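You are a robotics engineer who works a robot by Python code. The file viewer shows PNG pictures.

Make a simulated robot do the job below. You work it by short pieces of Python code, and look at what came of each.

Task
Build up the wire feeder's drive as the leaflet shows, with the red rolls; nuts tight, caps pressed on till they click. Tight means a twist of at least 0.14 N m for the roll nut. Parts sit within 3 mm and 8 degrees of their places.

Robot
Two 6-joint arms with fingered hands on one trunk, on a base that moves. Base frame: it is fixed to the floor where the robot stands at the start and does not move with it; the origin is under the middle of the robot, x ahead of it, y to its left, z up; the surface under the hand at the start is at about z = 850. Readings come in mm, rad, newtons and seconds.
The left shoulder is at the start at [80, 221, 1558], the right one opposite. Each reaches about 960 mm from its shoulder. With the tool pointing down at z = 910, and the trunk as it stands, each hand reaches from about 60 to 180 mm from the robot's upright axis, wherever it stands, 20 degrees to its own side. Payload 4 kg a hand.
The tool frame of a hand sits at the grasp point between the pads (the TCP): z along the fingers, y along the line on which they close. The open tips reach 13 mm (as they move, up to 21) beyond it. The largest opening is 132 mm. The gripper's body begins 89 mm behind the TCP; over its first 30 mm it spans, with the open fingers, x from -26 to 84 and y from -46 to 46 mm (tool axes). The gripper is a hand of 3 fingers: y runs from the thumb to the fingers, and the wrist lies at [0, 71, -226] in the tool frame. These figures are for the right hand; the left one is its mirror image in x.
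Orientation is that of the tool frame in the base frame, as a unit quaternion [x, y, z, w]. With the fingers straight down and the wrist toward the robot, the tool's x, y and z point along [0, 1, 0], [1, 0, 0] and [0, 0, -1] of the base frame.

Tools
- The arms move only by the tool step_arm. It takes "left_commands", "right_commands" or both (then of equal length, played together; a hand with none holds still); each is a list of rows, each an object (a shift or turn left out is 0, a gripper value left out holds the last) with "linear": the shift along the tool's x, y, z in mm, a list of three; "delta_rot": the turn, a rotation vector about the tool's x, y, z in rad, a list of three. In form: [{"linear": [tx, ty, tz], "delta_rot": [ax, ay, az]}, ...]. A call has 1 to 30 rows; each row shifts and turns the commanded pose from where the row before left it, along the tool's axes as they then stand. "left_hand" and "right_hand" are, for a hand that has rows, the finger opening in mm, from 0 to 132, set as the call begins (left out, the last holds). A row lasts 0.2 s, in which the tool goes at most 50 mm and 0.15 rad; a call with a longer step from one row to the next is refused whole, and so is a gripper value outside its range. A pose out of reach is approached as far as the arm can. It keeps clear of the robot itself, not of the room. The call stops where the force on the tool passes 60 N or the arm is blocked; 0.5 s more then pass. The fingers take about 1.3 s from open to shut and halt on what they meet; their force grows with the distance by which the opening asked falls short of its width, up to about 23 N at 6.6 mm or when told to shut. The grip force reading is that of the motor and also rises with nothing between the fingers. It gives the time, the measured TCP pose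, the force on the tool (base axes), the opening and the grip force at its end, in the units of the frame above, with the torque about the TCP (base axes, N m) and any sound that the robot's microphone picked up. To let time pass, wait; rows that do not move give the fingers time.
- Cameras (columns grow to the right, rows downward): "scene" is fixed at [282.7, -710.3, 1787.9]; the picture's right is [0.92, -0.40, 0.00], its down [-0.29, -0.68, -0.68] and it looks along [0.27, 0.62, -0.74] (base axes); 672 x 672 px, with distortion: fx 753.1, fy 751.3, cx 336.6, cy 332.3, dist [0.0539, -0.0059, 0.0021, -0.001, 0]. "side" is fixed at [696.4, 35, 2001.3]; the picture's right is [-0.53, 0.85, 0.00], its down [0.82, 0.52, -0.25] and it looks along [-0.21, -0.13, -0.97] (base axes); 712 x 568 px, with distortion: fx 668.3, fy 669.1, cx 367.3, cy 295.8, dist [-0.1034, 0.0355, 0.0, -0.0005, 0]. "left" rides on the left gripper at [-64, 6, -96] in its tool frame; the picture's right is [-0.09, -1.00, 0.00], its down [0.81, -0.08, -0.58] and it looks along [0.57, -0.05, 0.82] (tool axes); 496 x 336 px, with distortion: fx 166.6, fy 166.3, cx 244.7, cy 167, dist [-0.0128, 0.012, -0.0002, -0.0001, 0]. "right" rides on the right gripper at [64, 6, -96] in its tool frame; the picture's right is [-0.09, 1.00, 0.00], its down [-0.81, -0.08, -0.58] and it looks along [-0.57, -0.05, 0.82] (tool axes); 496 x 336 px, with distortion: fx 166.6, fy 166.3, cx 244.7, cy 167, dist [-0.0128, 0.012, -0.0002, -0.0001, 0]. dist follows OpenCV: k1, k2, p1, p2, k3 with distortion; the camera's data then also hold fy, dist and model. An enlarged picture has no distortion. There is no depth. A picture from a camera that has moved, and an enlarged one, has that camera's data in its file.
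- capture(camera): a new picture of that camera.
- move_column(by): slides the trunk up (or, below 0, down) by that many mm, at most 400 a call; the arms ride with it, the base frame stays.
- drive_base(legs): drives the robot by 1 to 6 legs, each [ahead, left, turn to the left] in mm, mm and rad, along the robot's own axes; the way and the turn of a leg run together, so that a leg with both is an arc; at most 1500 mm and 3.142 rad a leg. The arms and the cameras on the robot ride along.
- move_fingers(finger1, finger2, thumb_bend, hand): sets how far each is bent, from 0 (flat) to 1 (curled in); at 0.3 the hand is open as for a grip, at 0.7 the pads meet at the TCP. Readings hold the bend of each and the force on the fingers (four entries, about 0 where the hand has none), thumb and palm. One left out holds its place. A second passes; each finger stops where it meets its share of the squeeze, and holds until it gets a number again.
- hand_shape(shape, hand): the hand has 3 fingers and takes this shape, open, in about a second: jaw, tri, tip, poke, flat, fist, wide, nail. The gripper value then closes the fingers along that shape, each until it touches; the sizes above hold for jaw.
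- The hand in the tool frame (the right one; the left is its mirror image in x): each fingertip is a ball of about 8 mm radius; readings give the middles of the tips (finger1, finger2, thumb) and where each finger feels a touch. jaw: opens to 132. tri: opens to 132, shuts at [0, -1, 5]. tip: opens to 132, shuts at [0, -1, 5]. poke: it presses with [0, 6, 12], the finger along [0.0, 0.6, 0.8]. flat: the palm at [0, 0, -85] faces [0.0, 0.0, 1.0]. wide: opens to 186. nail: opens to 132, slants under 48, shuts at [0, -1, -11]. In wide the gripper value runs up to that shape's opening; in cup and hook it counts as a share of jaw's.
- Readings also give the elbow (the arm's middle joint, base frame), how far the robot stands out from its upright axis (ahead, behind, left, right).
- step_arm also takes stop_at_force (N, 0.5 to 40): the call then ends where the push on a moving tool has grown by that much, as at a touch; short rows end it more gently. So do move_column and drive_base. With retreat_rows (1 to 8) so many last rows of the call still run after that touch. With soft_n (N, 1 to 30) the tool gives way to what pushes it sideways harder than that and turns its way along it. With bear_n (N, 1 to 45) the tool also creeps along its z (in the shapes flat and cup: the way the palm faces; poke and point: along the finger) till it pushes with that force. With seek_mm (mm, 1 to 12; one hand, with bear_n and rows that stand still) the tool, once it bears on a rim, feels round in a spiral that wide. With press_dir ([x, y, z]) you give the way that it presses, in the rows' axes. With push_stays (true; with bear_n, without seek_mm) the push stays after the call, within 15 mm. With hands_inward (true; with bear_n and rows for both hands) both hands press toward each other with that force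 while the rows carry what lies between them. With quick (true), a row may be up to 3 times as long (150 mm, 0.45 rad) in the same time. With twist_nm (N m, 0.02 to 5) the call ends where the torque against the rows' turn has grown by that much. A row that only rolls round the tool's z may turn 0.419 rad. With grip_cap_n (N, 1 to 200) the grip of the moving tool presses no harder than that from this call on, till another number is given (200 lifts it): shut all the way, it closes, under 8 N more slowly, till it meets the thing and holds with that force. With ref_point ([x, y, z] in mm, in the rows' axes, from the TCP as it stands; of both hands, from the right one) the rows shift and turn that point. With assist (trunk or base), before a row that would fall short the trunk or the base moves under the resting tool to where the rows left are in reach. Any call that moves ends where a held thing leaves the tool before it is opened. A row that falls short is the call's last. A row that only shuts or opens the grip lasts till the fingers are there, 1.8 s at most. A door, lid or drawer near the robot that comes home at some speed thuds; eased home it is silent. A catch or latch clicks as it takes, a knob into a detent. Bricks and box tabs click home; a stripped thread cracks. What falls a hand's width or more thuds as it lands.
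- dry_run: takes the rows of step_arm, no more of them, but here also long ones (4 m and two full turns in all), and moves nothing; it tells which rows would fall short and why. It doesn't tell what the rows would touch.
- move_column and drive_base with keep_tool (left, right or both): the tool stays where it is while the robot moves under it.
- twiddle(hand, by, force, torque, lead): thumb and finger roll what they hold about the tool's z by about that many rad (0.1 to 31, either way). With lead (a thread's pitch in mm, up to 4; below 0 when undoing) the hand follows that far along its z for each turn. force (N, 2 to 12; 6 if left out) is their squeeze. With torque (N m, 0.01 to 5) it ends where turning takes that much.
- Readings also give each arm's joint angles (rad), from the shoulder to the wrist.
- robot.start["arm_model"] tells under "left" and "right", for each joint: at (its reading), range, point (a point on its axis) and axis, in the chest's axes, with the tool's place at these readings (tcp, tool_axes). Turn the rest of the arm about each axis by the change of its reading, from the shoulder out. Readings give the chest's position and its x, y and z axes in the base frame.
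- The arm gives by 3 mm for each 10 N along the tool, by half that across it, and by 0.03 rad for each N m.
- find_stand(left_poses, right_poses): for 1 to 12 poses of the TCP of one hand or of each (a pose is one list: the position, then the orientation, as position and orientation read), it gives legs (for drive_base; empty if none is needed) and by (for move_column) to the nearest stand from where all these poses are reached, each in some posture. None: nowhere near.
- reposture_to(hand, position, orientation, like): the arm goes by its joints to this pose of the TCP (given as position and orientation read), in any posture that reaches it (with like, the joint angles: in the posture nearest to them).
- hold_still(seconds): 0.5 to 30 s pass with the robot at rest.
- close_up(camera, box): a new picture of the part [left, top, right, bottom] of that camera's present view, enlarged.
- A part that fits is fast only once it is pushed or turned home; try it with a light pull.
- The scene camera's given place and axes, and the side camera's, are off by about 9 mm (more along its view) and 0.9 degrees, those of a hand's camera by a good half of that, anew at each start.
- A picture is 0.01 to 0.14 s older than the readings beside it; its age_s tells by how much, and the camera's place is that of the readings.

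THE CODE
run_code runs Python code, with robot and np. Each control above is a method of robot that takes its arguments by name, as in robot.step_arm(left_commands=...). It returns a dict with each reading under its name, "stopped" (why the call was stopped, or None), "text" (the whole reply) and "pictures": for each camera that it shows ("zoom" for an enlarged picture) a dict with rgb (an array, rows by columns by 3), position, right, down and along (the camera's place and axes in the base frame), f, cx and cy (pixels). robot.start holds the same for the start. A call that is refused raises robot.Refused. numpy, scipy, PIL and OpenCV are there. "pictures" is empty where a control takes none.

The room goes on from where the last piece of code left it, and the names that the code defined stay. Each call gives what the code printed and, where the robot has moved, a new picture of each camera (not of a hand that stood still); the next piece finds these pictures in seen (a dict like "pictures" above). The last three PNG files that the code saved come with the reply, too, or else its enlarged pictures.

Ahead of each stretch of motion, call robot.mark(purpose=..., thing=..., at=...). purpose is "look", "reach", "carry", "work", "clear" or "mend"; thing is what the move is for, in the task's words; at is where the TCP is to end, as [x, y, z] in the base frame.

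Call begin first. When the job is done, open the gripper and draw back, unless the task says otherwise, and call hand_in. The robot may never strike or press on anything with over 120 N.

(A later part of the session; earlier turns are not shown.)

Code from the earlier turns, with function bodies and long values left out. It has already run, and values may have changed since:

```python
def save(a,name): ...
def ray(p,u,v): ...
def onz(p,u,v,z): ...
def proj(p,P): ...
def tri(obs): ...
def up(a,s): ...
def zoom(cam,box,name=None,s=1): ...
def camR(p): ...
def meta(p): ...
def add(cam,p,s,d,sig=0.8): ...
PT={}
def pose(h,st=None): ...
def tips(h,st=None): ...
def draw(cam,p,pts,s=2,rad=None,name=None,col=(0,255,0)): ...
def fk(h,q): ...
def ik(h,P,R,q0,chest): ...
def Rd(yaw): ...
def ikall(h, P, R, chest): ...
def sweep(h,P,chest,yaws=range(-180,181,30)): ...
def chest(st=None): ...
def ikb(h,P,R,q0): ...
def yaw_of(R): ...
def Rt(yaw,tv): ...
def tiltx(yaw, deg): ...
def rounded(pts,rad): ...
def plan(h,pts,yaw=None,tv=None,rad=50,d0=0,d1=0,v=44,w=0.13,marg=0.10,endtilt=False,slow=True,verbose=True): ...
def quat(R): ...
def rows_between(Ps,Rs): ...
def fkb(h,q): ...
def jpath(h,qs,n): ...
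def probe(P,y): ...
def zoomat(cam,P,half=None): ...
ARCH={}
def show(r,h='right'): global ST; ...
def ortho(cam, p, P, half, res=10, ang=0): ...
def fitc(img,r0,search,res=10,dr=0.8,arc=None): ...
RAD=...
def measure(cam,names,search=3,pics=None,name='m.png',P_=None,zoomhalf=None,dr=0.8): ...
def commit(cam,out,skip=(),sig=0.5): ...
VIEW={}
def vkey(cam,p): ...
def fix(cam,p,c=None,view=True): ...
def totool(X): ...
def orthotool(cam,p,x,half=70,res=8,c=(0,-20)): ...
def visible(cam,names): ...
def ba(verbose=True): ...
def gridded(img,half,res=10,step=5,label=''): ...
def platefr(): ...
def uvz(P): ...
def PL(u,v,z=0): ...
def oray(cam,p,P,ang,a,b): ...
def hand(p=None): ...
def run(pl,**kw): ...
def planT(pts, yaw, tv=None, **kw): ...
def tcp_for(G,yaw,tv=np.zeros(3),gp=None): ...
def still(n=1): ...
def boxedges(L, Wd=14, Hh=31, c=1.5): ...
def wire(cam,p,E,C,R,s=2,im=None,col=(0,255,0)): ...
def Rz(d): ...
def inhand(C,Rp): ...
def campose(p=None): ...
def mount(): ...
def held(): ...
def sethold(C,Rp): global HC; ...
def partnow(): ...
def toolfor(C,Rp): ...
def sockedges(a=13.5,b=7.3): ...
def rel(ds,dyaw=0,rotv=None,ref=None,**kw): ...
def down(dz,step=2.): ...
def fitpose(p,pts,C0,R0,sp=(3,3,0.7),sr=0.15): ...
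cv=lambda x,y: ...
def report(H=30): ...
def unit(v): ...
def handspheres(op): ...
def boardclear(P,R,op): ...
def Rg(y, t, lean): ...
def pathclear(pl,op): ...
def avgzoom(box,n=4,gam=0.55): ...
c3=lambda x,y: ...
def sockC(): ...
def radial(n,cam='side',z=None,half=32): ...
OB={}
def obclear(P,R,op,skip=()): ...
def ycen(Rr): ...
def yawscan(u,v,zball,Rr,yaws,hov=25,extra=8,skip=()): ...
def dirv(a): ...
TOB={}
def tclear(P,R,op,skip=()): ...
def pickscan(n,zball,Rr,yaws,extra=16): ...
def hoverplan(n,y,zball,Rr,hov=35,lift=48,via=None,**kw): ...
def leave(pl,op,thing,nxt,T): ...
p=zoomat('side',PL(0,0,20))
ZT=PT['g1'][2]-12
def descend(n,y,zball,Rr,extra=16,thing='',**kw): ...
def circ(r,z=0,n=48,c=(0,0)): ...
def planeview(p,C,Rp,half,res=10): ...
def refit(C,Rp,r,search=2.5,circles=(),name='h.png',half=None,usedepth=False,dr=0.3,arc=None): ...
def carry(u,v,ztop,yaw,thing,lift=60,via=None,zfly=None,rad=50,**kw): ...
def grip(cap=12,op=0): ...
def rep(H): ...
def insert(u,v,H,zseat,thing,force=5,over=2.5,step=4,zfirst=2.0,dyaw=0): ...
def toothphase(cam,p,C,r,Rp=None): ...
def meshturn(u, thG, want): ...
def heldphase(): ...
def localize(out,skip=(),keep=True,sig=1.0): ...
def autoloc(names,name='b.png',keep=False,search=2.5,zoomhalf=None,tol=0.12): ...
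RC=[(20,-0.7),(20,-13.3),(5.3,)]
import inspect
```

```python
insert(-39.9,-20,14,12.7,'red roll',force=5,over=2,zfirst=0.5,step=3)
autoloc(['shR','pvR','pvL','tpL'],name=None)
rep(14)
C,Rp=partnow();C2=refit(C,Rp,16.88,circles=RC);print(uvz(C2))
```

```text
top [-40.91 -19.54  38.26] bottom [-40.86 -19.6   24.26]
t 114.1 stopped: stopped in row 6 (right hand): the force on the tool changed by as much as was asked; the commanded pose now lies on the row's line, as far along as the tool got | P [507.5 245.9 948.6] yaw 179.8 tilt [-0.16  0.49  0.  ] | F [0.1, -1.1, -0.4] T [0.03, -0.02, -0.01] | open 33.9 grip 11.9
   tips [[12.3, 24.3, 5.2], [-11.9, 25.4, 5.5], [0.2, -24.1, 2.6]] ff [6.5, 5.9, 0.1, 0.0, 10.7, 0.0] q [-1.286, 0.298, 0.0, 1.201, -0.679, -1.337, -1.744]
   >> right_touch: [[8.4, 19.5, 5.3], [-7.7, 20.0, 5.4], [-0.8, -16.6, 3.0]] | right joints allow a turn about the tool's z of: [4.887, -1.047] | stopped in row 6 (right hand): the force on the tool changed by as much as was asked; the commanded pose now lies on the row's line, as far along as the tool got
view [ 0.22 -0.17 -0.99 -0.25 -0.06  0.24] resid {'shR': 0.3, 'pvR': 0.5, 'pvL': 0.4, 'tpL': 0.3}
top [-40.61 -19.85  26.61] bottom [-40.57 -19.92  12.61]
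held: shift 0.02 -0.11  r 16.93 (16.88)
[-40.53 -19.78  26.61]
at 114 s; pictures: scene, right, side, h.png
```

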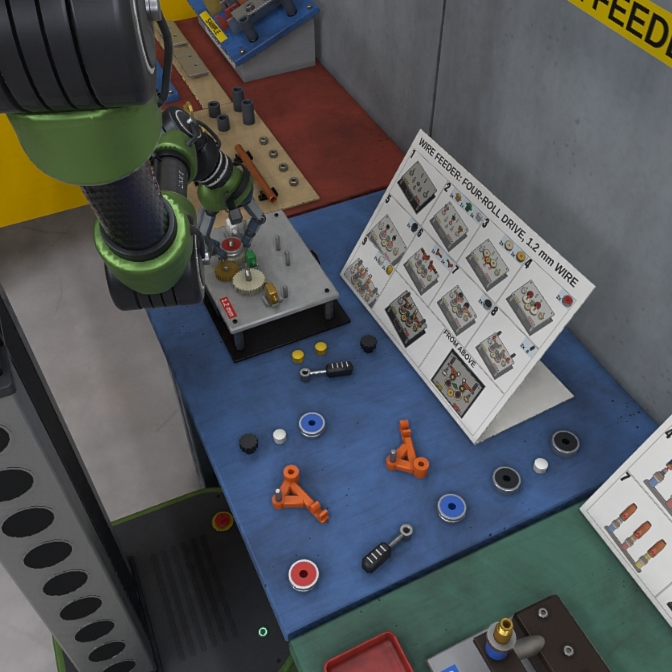

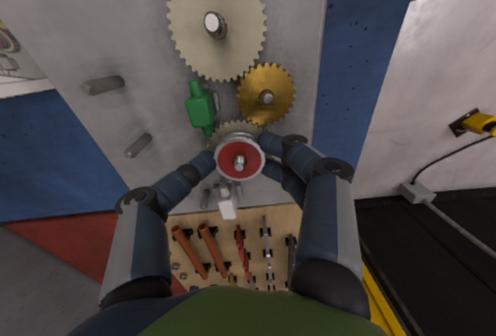

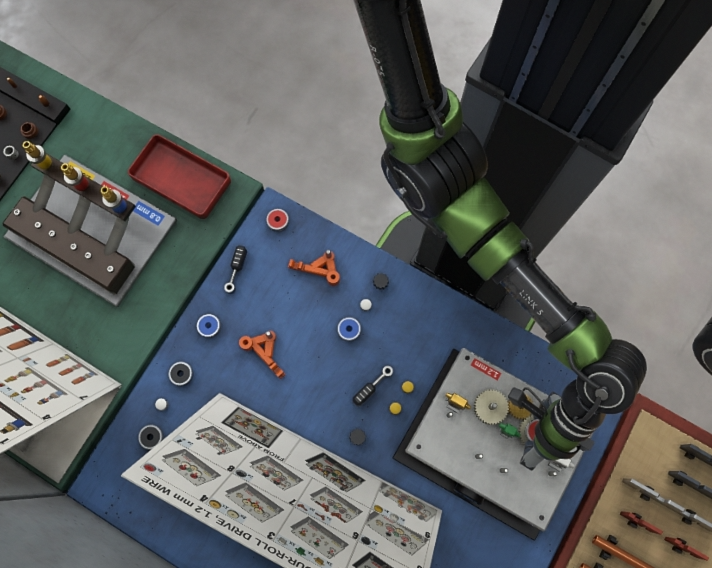

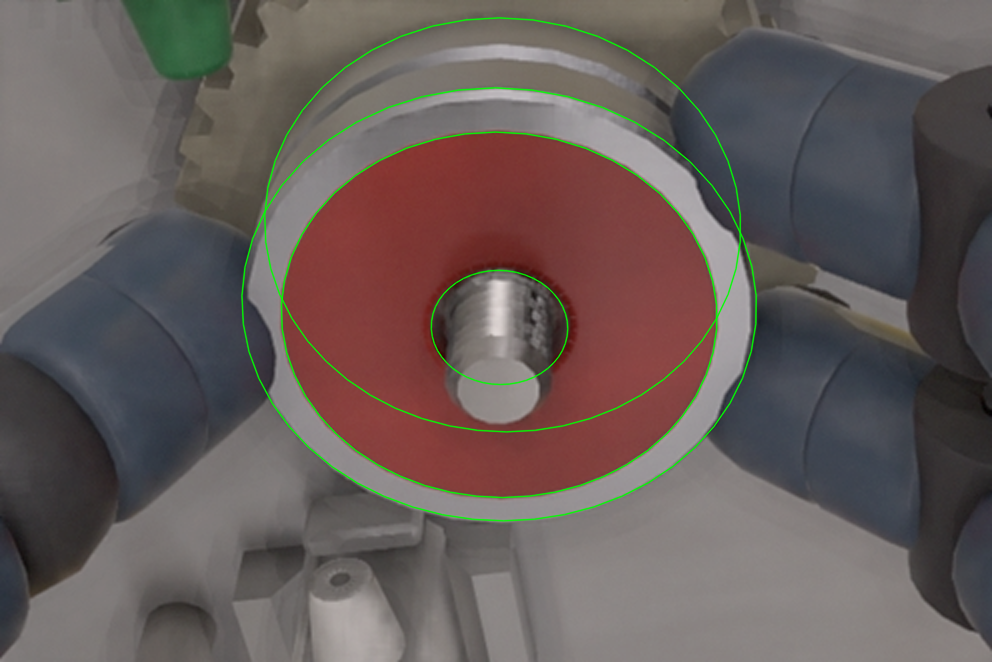

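```python
OB['rollL']=('c',-40,-20,20,12.7,26.7)
pickscan('red2',ZT+9.3,20,[45,60,75,90,105,120,135,150])
yawscan(40,-20,12.7+9.3,20,[150,160,170,180,190,200],skip=('gearR',))
for y in (75,90):
    T,pl=hoverplan('red2',y,ZT+9.3,20,via=[[520,-100,1000]])
    print(robot.dry_run(right_commands=pl['rows'][:30])['text'][:300])
```

```text
45 (20.8, 'aA') (0.34, 5, array([ -72., -170.]))
   60 (20.4, 'aA') (0.49, 5, array([ -88., -172.]))
   75 (21.0, 'aA') (0.54, 1, array([-103., -171.]))
   90 (28.1, 'aA') (0.49, 1, array([-115., -163.]))
   105 (39.0, 'aA') (0.45, 1, array([-122., -144.]))
   120 (43.9, 'eye2') (0.42, 1, array([-117., -111.]))
   135 (32.4, 'eye2') (-0.02, 6, array([-92., -70.]))
   150 (23.4, 'eye2') (0.42, 1, array([-53., -38.]))
150 (0.1, 'pinion') (np.float64(0.28), 5) | 160 (0.1, 'pinion') (np.float64(0.38), 5) | 170 (0.5, 'pinion') (np.float64(0.49), 5) | 180 (2.9, 'pinion') (np.float64(0.6), 5) | 190 (6.3, 'pinion') (np.float64(0.65), 0) | 200 (5.1, 'nzC') (np.float64(0.67), 0) | 
plan right: 18 rows, L 666, tilt max 0 deg, worst margin (np.float64(0.16), 5, 8), ik err 0.0, q end [ 0.26 -0.62  0.    1.91 -0.71 -1.36 -1.39]
every row is in reach
right fingertips at the last pose, as now bent (base frame): [[404.0, -291.0, 893.0], [427.0, -296.0, 893.0], [403.0, -341.0, 895.0]]
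plan right: 18 rows, L 666, tilt max 0 deg, worst margin (np.float64(0.25), 5, 7), ik err 0.0, q end [ 0.27 -0.66  0.    1.93 -0.74 -1.16 -1.58]
every row is in reach
right fingertips at the last pose, as now bent (base frame): [[398.0, -294.0, 893.0], [422.0, -293.0, 894.0], [410.0, -342.0, 895.0]]
at 114 s; pictures: scene, side
```

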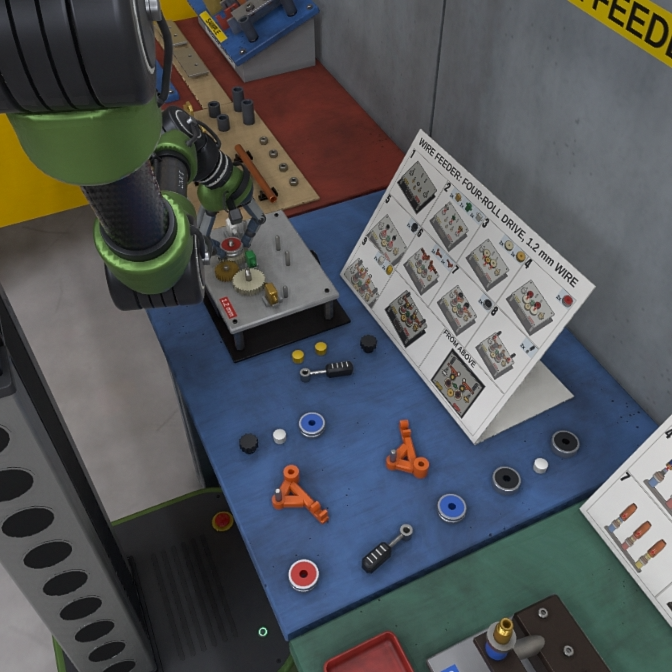

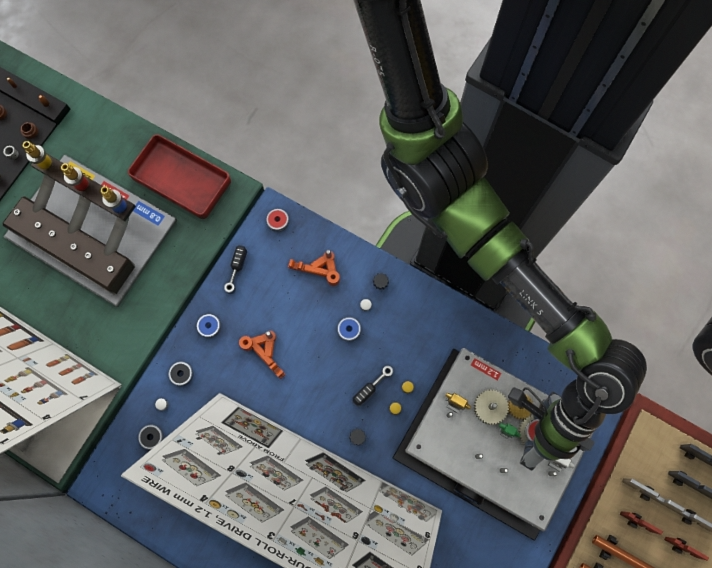

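```python
T,pl=hoverplan('red2',95,ZT+9.3,20,via=[[510,-100,1000]])
leave(pl,44,'red roll','red roll',T)
print([k for k in PT if RAD.get(k)])
autoloc(['red2','eye2','blue2'] if RAD.get('eye2') else ['red2'],search=5)
p=zoomat('scene',PL(-40,-20,20),45);save(p['rgb'],'s1.png')
```

```text
plan right: 18 rows, L 662, tilt max 0 deg, worst margin (np.float64(0.26), 5, 7), ik err 0.0, q end [ 0.29 -0.68  0.    1.93 -0.74 -1.09 -1.65]
Traceback (most recent call last):
  File "code79", line 2, in <module>
    leave(pl,44,'red roll','red roll',T)
    ~~~~~^^^^^^^^^^^^^^^^^^^^^^^^^^^^^^^
  File "code57", line 6, in leave
    if 'short' in t: raise Exception(t)
                     ^^^^^^^^^^^^^^^^^^
Exception: right hand would fall short: row 17, 18 (row 17: the arm would meet the robot's body; short by 16.0 mm and 0.0 rad; no clear posture reaches the last pose from here; it does with the base 100.0 mm ahead and 0.0 to the left; it does with the tool turned by [-0.262, -0.017, 0.0] rad about the base axes; with assist the robot looks for a place from which the rows are in reach)
at 114 s; pictures: scene, side
```

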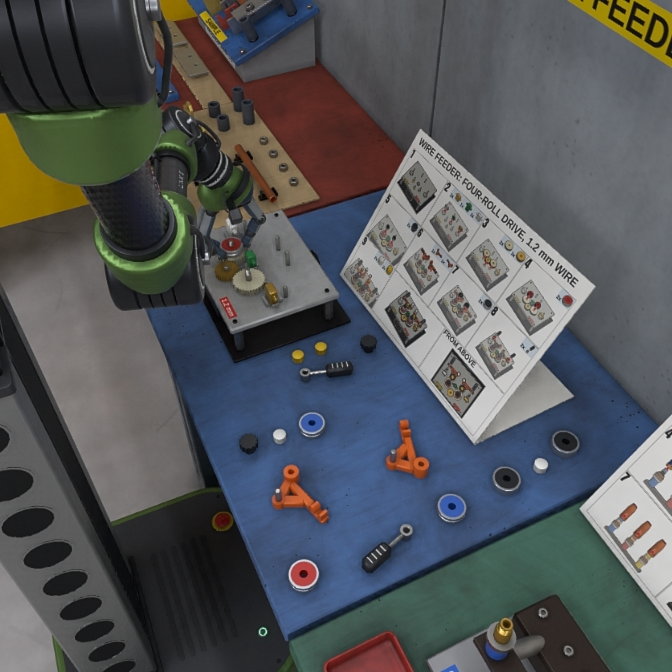

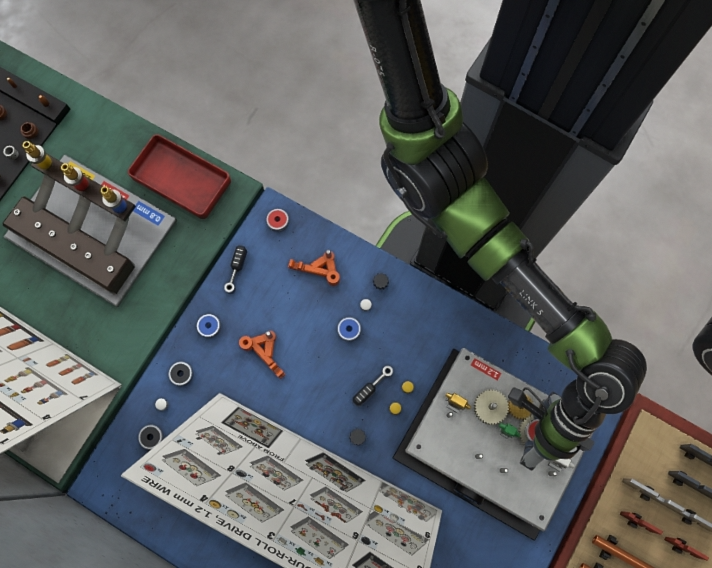

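```python
def drychk(pts,y,tv=None,**kw):
    pl=planT(pts,y,tv,verbose=False,**kw)
    return robot.dry_run(right_commands=pl['rows'][:30])['text'].split('\n')[0][:150],len(pl['rows']),pl['worst']
for y in (60,68,75,82,88):
    T,pl=hoverplan('red2',y,ZT+9.3,20,via=[[515,-100,1000]],verbose=False)
    H0=hand()[0]
    print(y,drychk([H0+[0,0,48],[515,-100,1000],T+[0,0,80],T+[0,0,35],T-[6,0,2]],y,d0=30,d1=65))
```

```text
60 ('every row is in reach', 21, (np.float64(0.1), 5, 11))
68 ('every row is in reach', 20, (np.float64(0.12), 5, 10))
75 ('every row is in reach', 19, (np.float64(0.16), 5, 8))
82 ('every row is in reach', 19, (np.float64(0.2), 5, 8))
88 ("right hand would fall short: row 19 (row 19: the arm would meet the robot's body; short by 6.0 mm and 0.0 rad; no clear posture reaches the last pose ", 19, (np.float64(0.23), 5, 7))
at 114 s; pictures: scene, side
```

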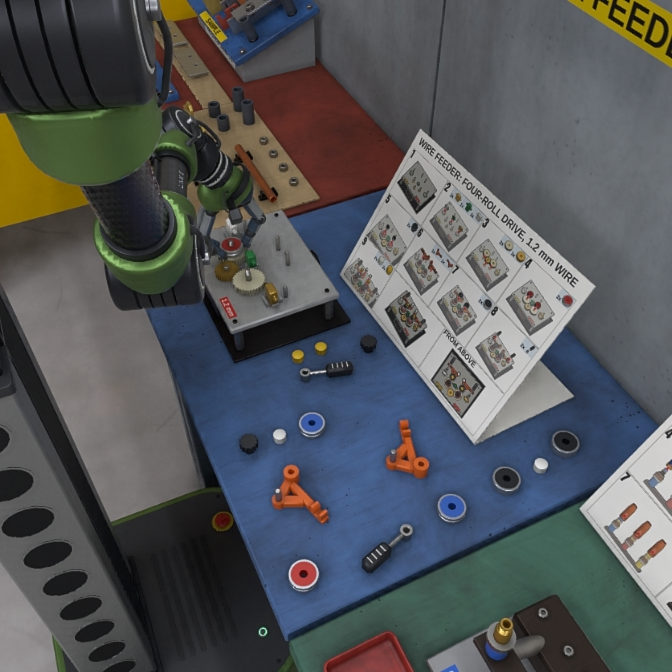

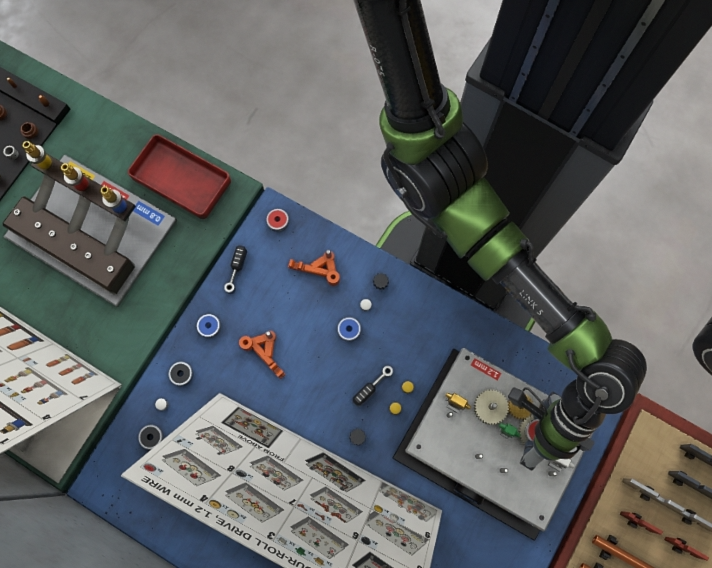

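```python
T,pl=hoverplan('red2',75,ZT+9.3,20,via=[[515,-100,1000]])
leave(pl,44,'red roll','red roll',T)
print([k for k in PT if RAD.get(k)])
m=measure('right',['red2','blue2'],6,name='b.png',dr=0.3)
p=zoomat('scene',PL(-40,-20,20),45);save(p['rgb'],'s1.png')
```

```text
plan right: 18 rows, L 664, tilt max 0 deg, worst margin (np.float64(0.15), 5, 8), ik err 0.0, q end [ 0.26 -0.62  0.    1.91 -0.71 -1.36 -1.39]
t 115.4 stopped: None | P [507.9 246.2 948.7] yaw 179.7 tilt [-0.08  0.41  0.  ] | F [-0.5, -0.6, 0.6] T [-0.02, -0.02, 0.01] | open 44.2 grip 0.2
   tips [[11.9, 29.3, 5.4], [-12.9, 28.6, 5.3], [0.5, -30.2, 3.8]] ff [0.0, 0.1, 0.0, 0.1, 0.0, 0.1] q [-1.285, 0.298, 0.0, 1.201, -0.681, -1.337, -1.744]
   >> right joints allow a turn about the tool's z of: [4.887, -1.047]
t 120.3 stopped: None | P [ 411.6 -317.6  898.6] yaw 74.9 tilt [ 0.2  -0.26  0.  ] | F [0.0, 0.4, 0.2] T [0.01, -0.01, -0.01] | open 44.7 grip 0.1
   tips [[11.9, 29.3, 5.4], [-11.5, 30.4, 5.2], [0.5, -30.2, 3.8]] ff [0.0, 0.0, 0.0, 0.0, 0.0, 0.0] q [0.232, -0.623, 0.0, 1.911, -0.71, -1.372, -1.361]
   >> right joints allow a turn about the tool's z of: [0.524, -0.175]
['aA_pin', 'aA_piv', 'aB_pin', 'aB_piv', 'blk1', 'blk2', 'blue1', 'blue2', 'eye1', 'eye2', 'g1', 'g2', 'pin', 'pvL', 'pvR', 'red1', 'red2', 'sBL', 'sBR', 'sFL', 'sFR', 'shL', 'shP', 'shR', 'tpL', 'tpR', 'wL', 'wP', 'wR', 'wc1', 'wc2', 'yc1', 'yc2']
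at 120 s; pictures: scene, right, side, b.png, s1.png
```

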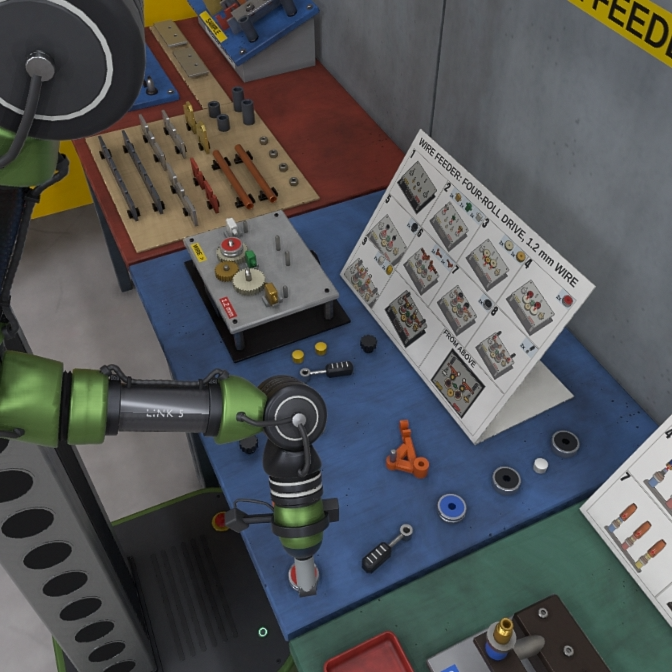

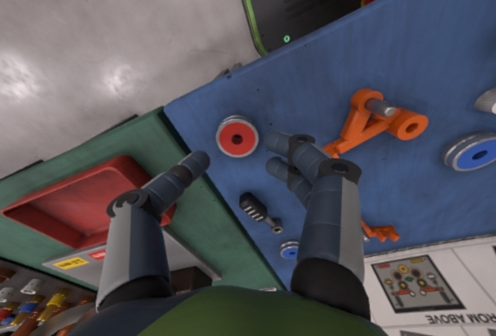

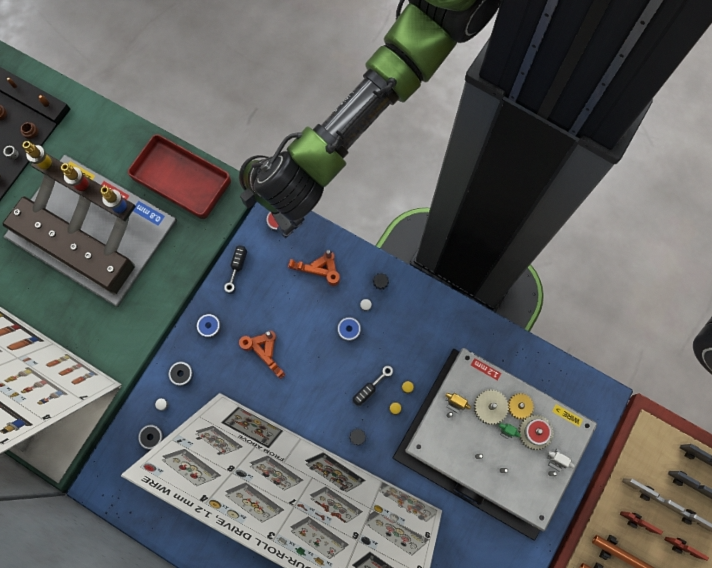

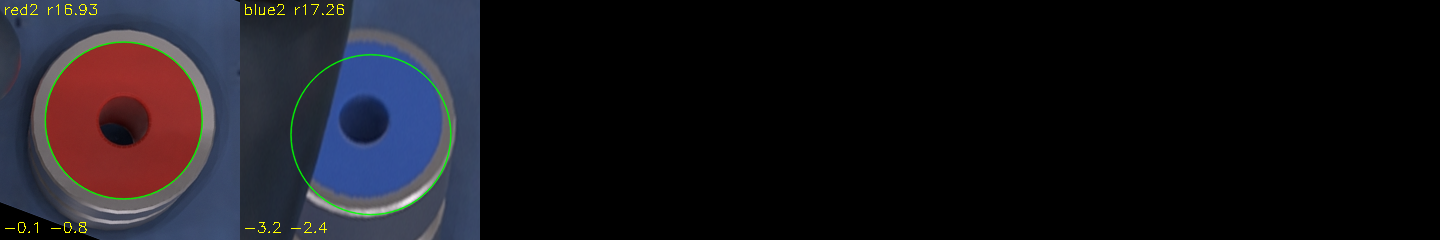

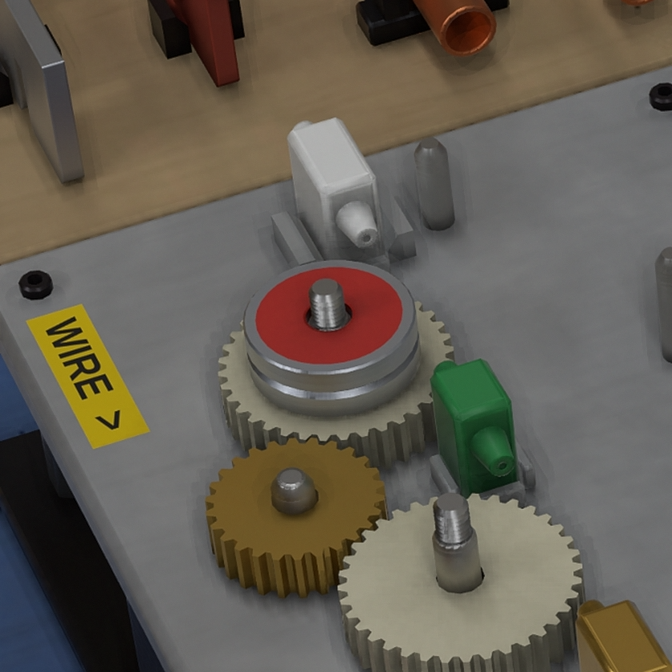

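```python
m=measure('right',['red2','aA_piv','aA_pin','blue1'],3,name='b.png',dr=0.3)
localize(m,skip=['aA_pin'],keep=False)
ARCH[('right','aA_fromred2')]=zoomat('right',(PT['aA_piv']+PT['aA_pin'])/2+[10,-20,-10],70)
save(ARCH[('right','aA_fromred2')]['rgb'],'a.png')
T=descend('red2',75,ZT+9.3+4,20,extra=12,thing='red roll',stop_at_force=2) if False else None
print(hand()[0], ZT+9.3-4.5)
```

```text
view [ 0.74 -0.1   0.06  0.22  0.22  0.37] resid {'red2': 0.2, 'aA_piv': 0.3, 'blue1': 0.1}
[ 410.1  -316.95  900.58] 856.7314167897604
at 120 s; pictures: b.png, a.png
```

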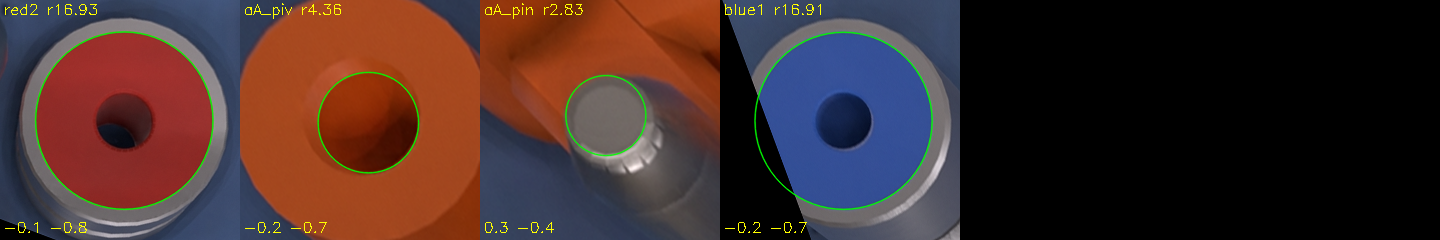

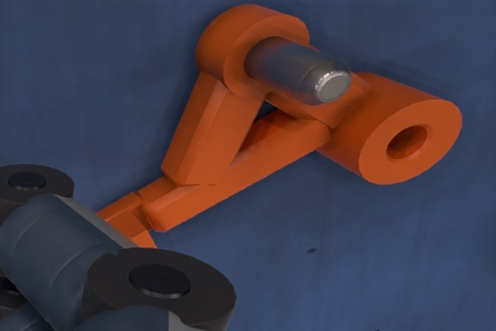

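```python
T=descend('red2',75,ZT+9.3,20,extra=12,thing='red roll',stop_at_force=2)
autoloc(['red2','blue1'],name=None)
print(hand()[0]-T)
```

```text
plan right: 3 rows, L 35, tilt max 0 deg, worst margin (np.float64(0.55), 1, 0), ik err 0.0, q end [ 0.24 -0.57  0.    1.77 -0.73 -1.3  -1.32]
t 122.6 stopped: stopped in row 3 (right hand): the force on the tool changed by as much as was asked; the commanded pose now lies on the row's line, as far along as the tool got | P [ 407.1 -320.1  864.5] yaw 74.8 tilt [ 0.08 -0.24  0.  ] | F [-0.2, -0.3, 0.7] T [-0.05, 0.01, 0.05] | open 48.7 grip 0.1
   tips [[12.3, 32.0, 5.0], [-11.8, 31.3, 5.9], [0.0, -33.8, 4.3]] ff [0.0, 0.1, 0.0, 0.1, 1.0, 0.1] q [0.253, -0.588, 0.0, 1.784, -0.73, -1.288, -1.314]
   >> right_touch: [-, -, [1.5, -37.0, 15.4]] | right joints allow a turn about the tool's z of: [0.524, -0.175] | stopped in row 3 (right hand): the force on the tool changed by as much as was asked; the commanded pose now lies on the row's line, as far along as the tool got
skipped ['red2']
view [ 0.43 -1.45 -0.88  0.55  1.48 -1.15] resid {'blue1': 0.2}
[-3.17  0.41  0.92]
at 123 s; pictures: scene, right, side, 1246_zoom.png, 1248_zoom.png
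```

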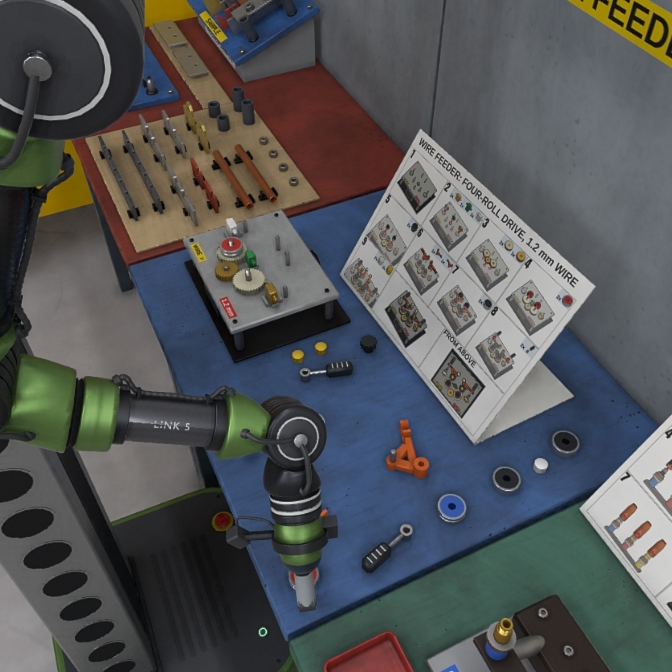

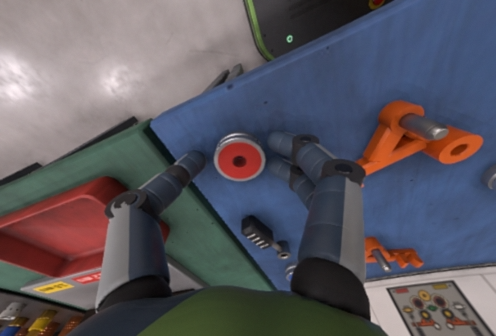

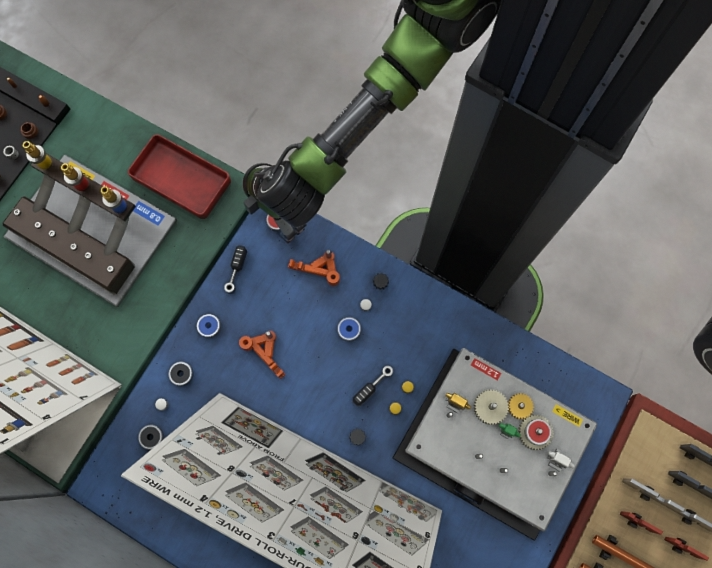

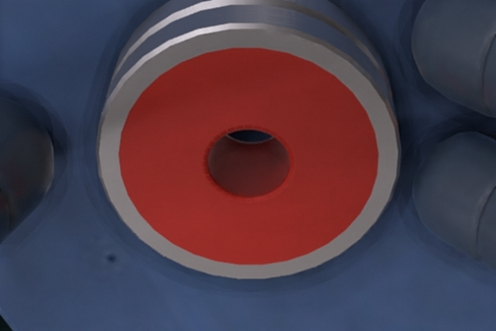

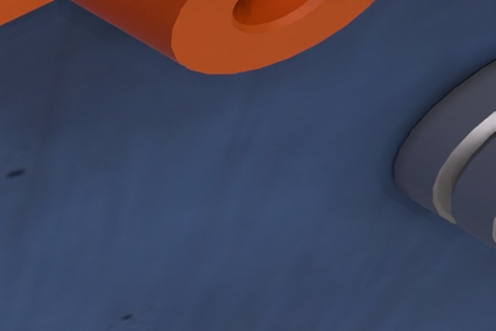

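```python
k=vkey('right',robot.capture(camera='right')['pictures']['right']);VIEW.pop(k,None)
m=measure('right',['red2'],4,name='b.png',dr=0.5)
print(m['red2'][3]-PT['red2'],m['red2'][4])
localize(m,keep=False)
print(hand()[0]-T)
```

```text
[ 0.29 -0.23  0.  ] 17.10863432025723
view [ 0.09 -0.26 -0.    0.2   0.07  0.01] resid {'red2': 0.1}
[-1.94 -0.6   0.92]
at 123 s; pictures: b.png
```

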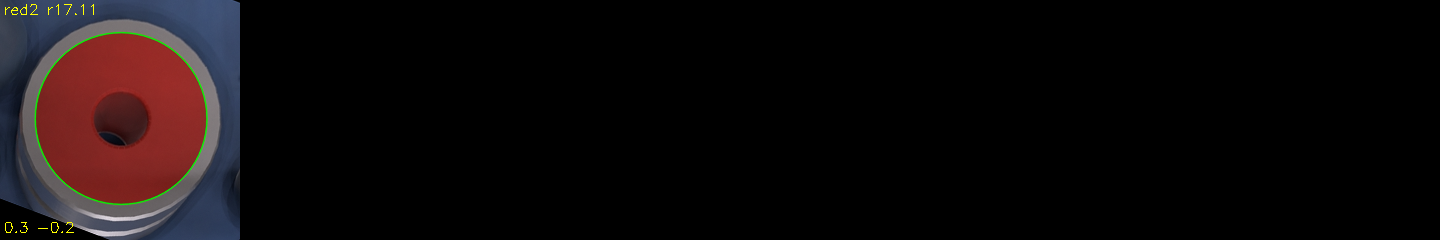

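```python
grip(12)
C=PT['red2'].copy();Rp=np.eye(3)
C2=refit(C,Rp,16.88,circles=RC,usedepth=True,dr=0.5);sethold(C2,Rp);print(C2-C,held()[0])
```

```text
t 124.0 stopped: None | P [ 407.  -320.3  864. ] yaw 74.9 tilt [ 0.2  -0.26  0.  ] | F [0.4, -0.4, -0.7] T [-0.03, 0.01, 0.02] | open 34.6 grip 9.2
   tips [[11.9, 24.0, 5.2], [-11.7, 26.0, 5.5], [-0.4, -24.4, 3.3]] ff [3.0, 3.5, 0.1, 0.0, 6.7, 0.1] q [0.255, -0.588, 0.0, 1.782, -0.73, -1.286, -1.316]
   >> right_touch: [[8.9, 18.0, 4.8], [-8.3, 21.3, 5.4], [0.1, -17.4, 2.7]] | right joints allow a turn about the tool's z of: [0.524, -0.175]
t 124.9 stopped: None | P [ 407.1 -320.2  864. ] yaw 74.9 tilt [ 0.2  -0.26  0.  ] | F [0.6, -0.4, 0.1] T [0.0, 0.02, -0.03] | open 34.8 grip 10.7
   tips [[11.9, 24.0, 5.2], [-11.7, 26.0, 5.5], [-0.4, -24.4, 3.3]] ff [4.1, 4.5, 0.0, 0.1, 8.5, 0.0] q [0.255, -0.588, 0.0, 1.782, -0.73, -1.286, -1.314]
   >> right_touch: [[9.3, 19.3, 5.0], [-8.1, 20.7, 4.8], [-0.1, -16.7, 2.9]] | right joints allow a turn about the tool's z of: [0.524, -0.175]
held: shift -0.63 -0.57  r 16.98 (16.88)
[-1.01 -0.4   0.61] [-0.9   2.03 -1.14]
at 125 s; pictures: scene, right, side, h.png
```

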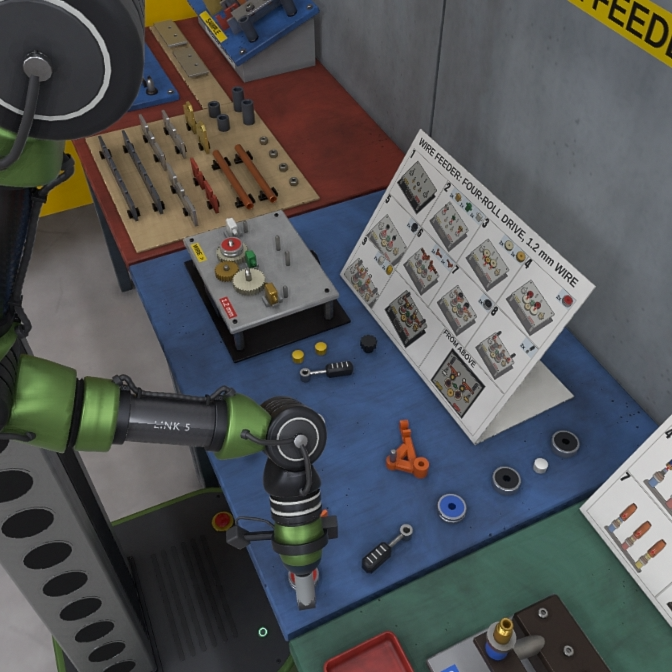

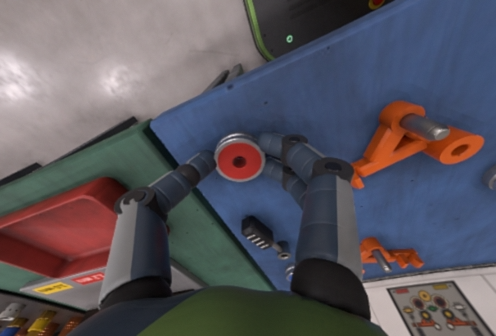

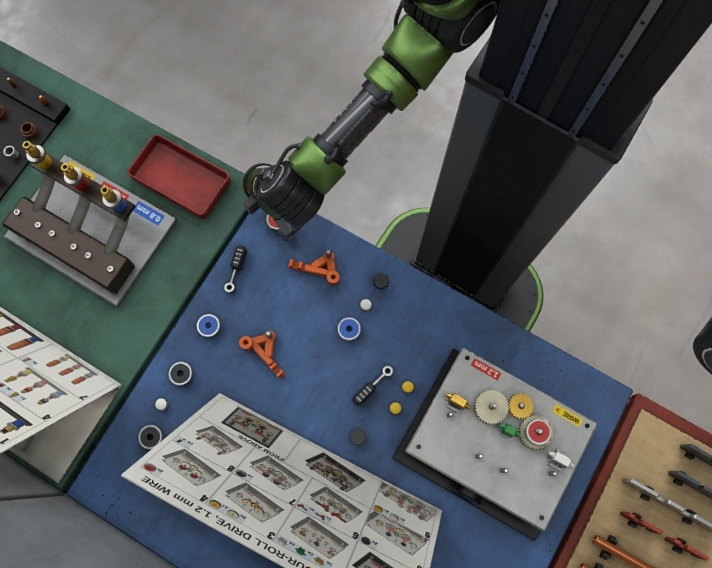

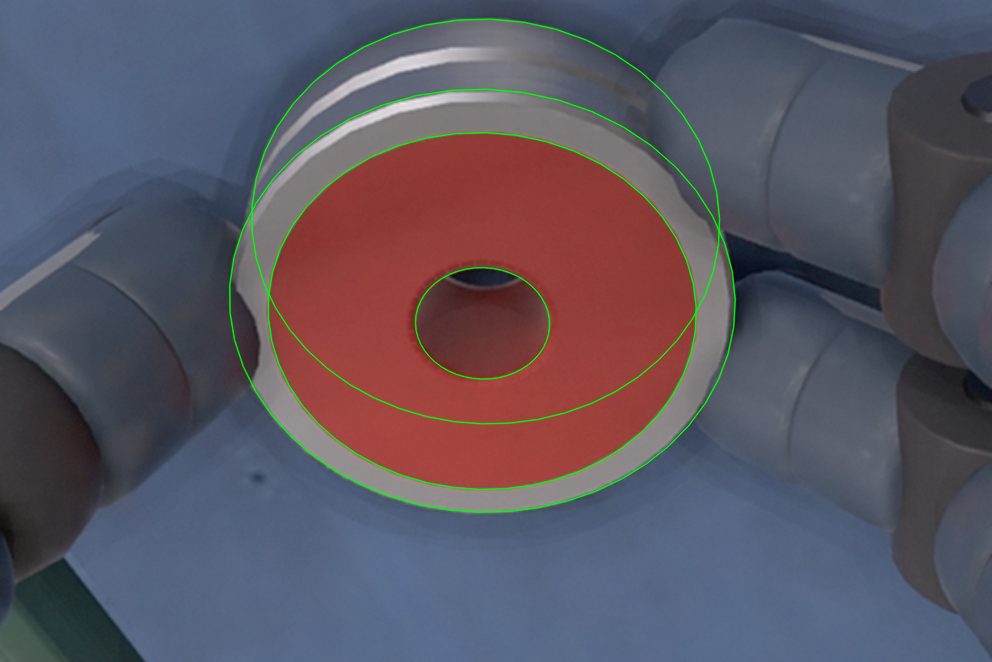

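```python
TOB.pop('red2',None)
pl=carry(40,-20,35.7+5+14,190,'red roll',lift=70,via=[[505,-120,995]],zfly=996)
run(pl)
autoloc(['pvR','pvL','tpR','sFR','sBR'])
C,Rp=partnow();C2=refit(C,Rp,16.88,circles=RC);sethold(C2,Rp);rep(14)
```

```text
plan right: 19 rows, L 586, tilt max 0 deg, worst margin (np.float64(0.36), 5, 8), ik err 0.0, q end [-1.2   0.04  0.    1.62 -0.6  -1.3  -2.05]
t 129.9 stopped: None | P [511.7 166.4 972.6] yaw 189.8 tilt [0.06 0.25 0.  ] | F [0.5, -0.4, -0.6] T [-0.02, -0.02, 0.01] | open 33.1 grip 12.6
   tips [[11.4, 23.8, 4.6], [-11.8, 25.0, 4.8], [-0.4, -24.4, 3.3]] ff [4.7, 5.2, 0.0, 0.0, 9.5, 0.0] q [-1.211, 0.042, 0.0, 1.602, -0.607, -1.299, -2.037]
   >> right_touch: [[9.4, 18.3, 5.3], [-7.1, 19.5, 5.4], [-0.4, -17.4, 4.1]] | right joints allow a turn about the tool's z of: [1.222, -0.698]
skipped ['pvL', 'sFR']
view [-0.02 -0.14  0.25  0.32  0.14  0.92] resid {'pvR': 0.2, 'tpR': 0.7, 'sBR': 0.6}
held: shift -0.23 -0.25  r 16.73 (16.88)
top [ 39.23 -18.85  51.61] bottom [ 39.24 -18.9   37.61]
at 130 s; pictures: scene, right, side, b.png, h.png
```

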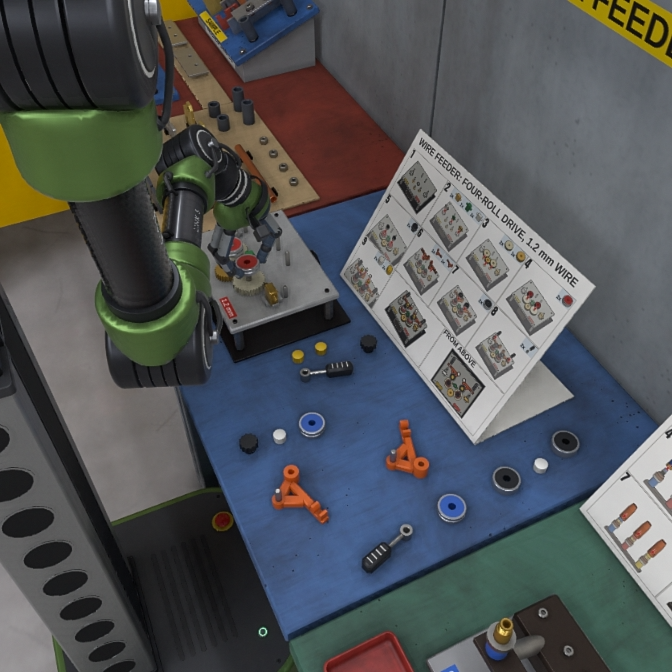

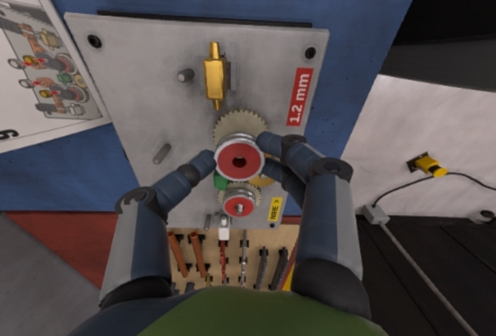

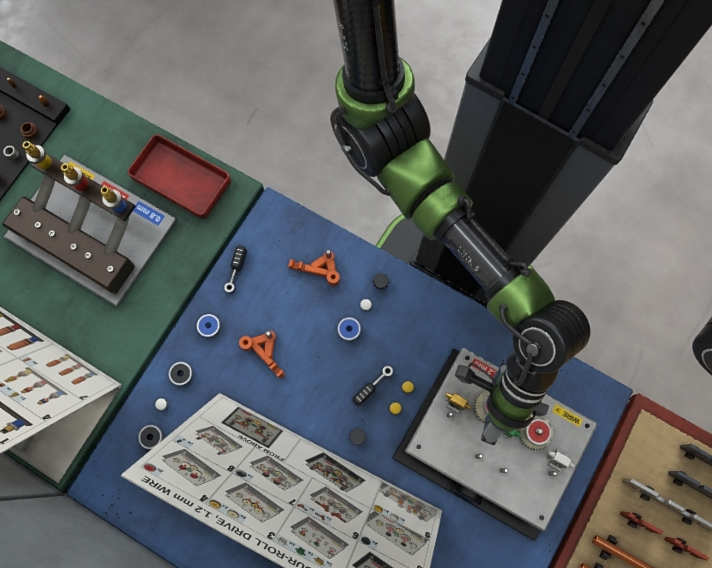

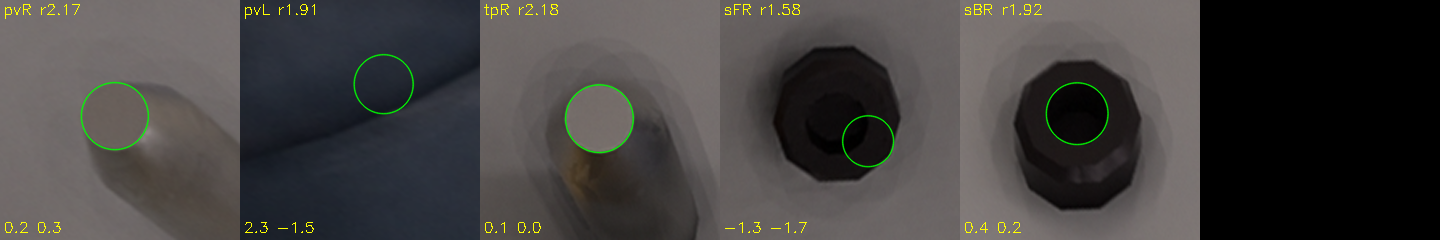

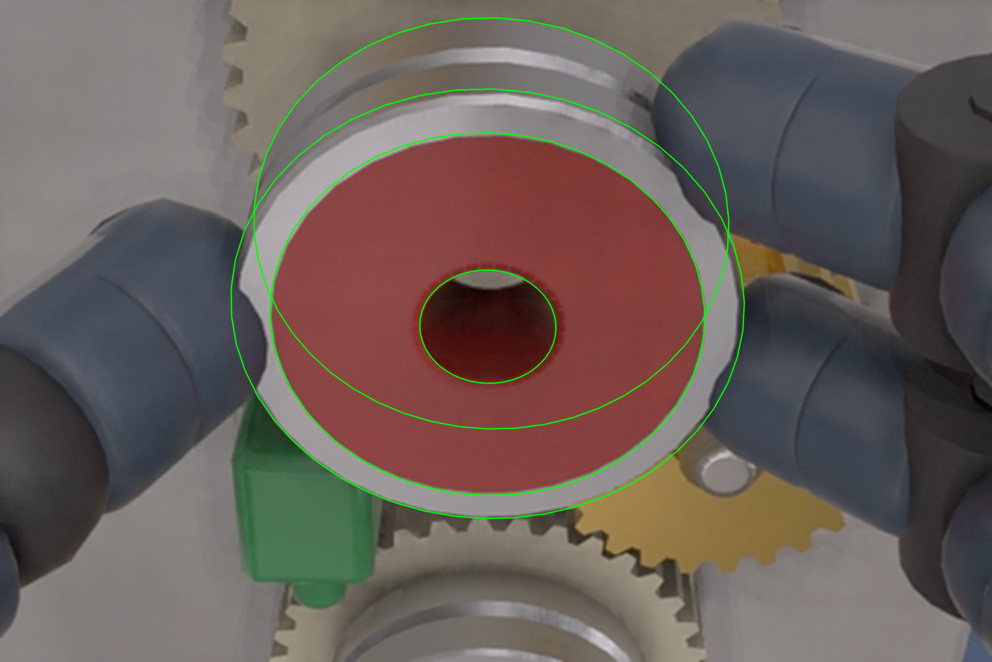

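```python
C,Rp=partnow();C2=refit(C,Rp,16.88,circles=RC,usedepth=True,name=None);sethold(C2,Rp)
insert(39.9,-20,14,12.7,'red roll',force=5,over=2,zfirst=1)
autoloc(['pvR','tpR','sBR'],name=None)
C,Rp=partnow();C2=refit(C,Rp,16.88,circles=RC);sethold(C2,Rp);rep(14)
```

```text
held: shift -0.01 0.02  r 16.72 (16.88)
top [ 38.58 -18.86  50.62] bottom [ 38.59 -18.91  36.62]
t 131.9 stopped: None | P [508.9 164.9 945.2] yaw 189.8 tilt [0.06 0.25 0.  ] | F [-1.3, -1.8, 1.6] T [-0.01, 0.01, -0.04] | open 34.1 grip 11.9
   tips [[12.6, 23.1, 4.4], [-12.6, 23.6, 4.2], [-0.4, -24.4, 3.3]] ff [5.7, 6.2, 0.1, 0.1, 10.4, 0.0] q [-1.213, 0.045, 0.0, 1.525, -0.621, -1.239, -1.99]
   >> right_touch: [[8.9, 17.2, 4.0], [-7.8, 20.1, 3.5], [0.3, -18.3, 3.0]] | right joints allow a turn about the tool's z of: [1.396, -0.698]
view [-0.02 -0.35 -0.35  0.7  -0.17  2.15] resid {'pvR': 0.3, 'tpR': 0.8, 'sBR': 1.1}
held: shift 0.16 -0.56  r 17.09 (16.88)
top [ 38.75 -19.65  25.64] bottom [ 38.76 -19.68  11.64]
at 132 s; pictures: scene, right, side, h.png
```

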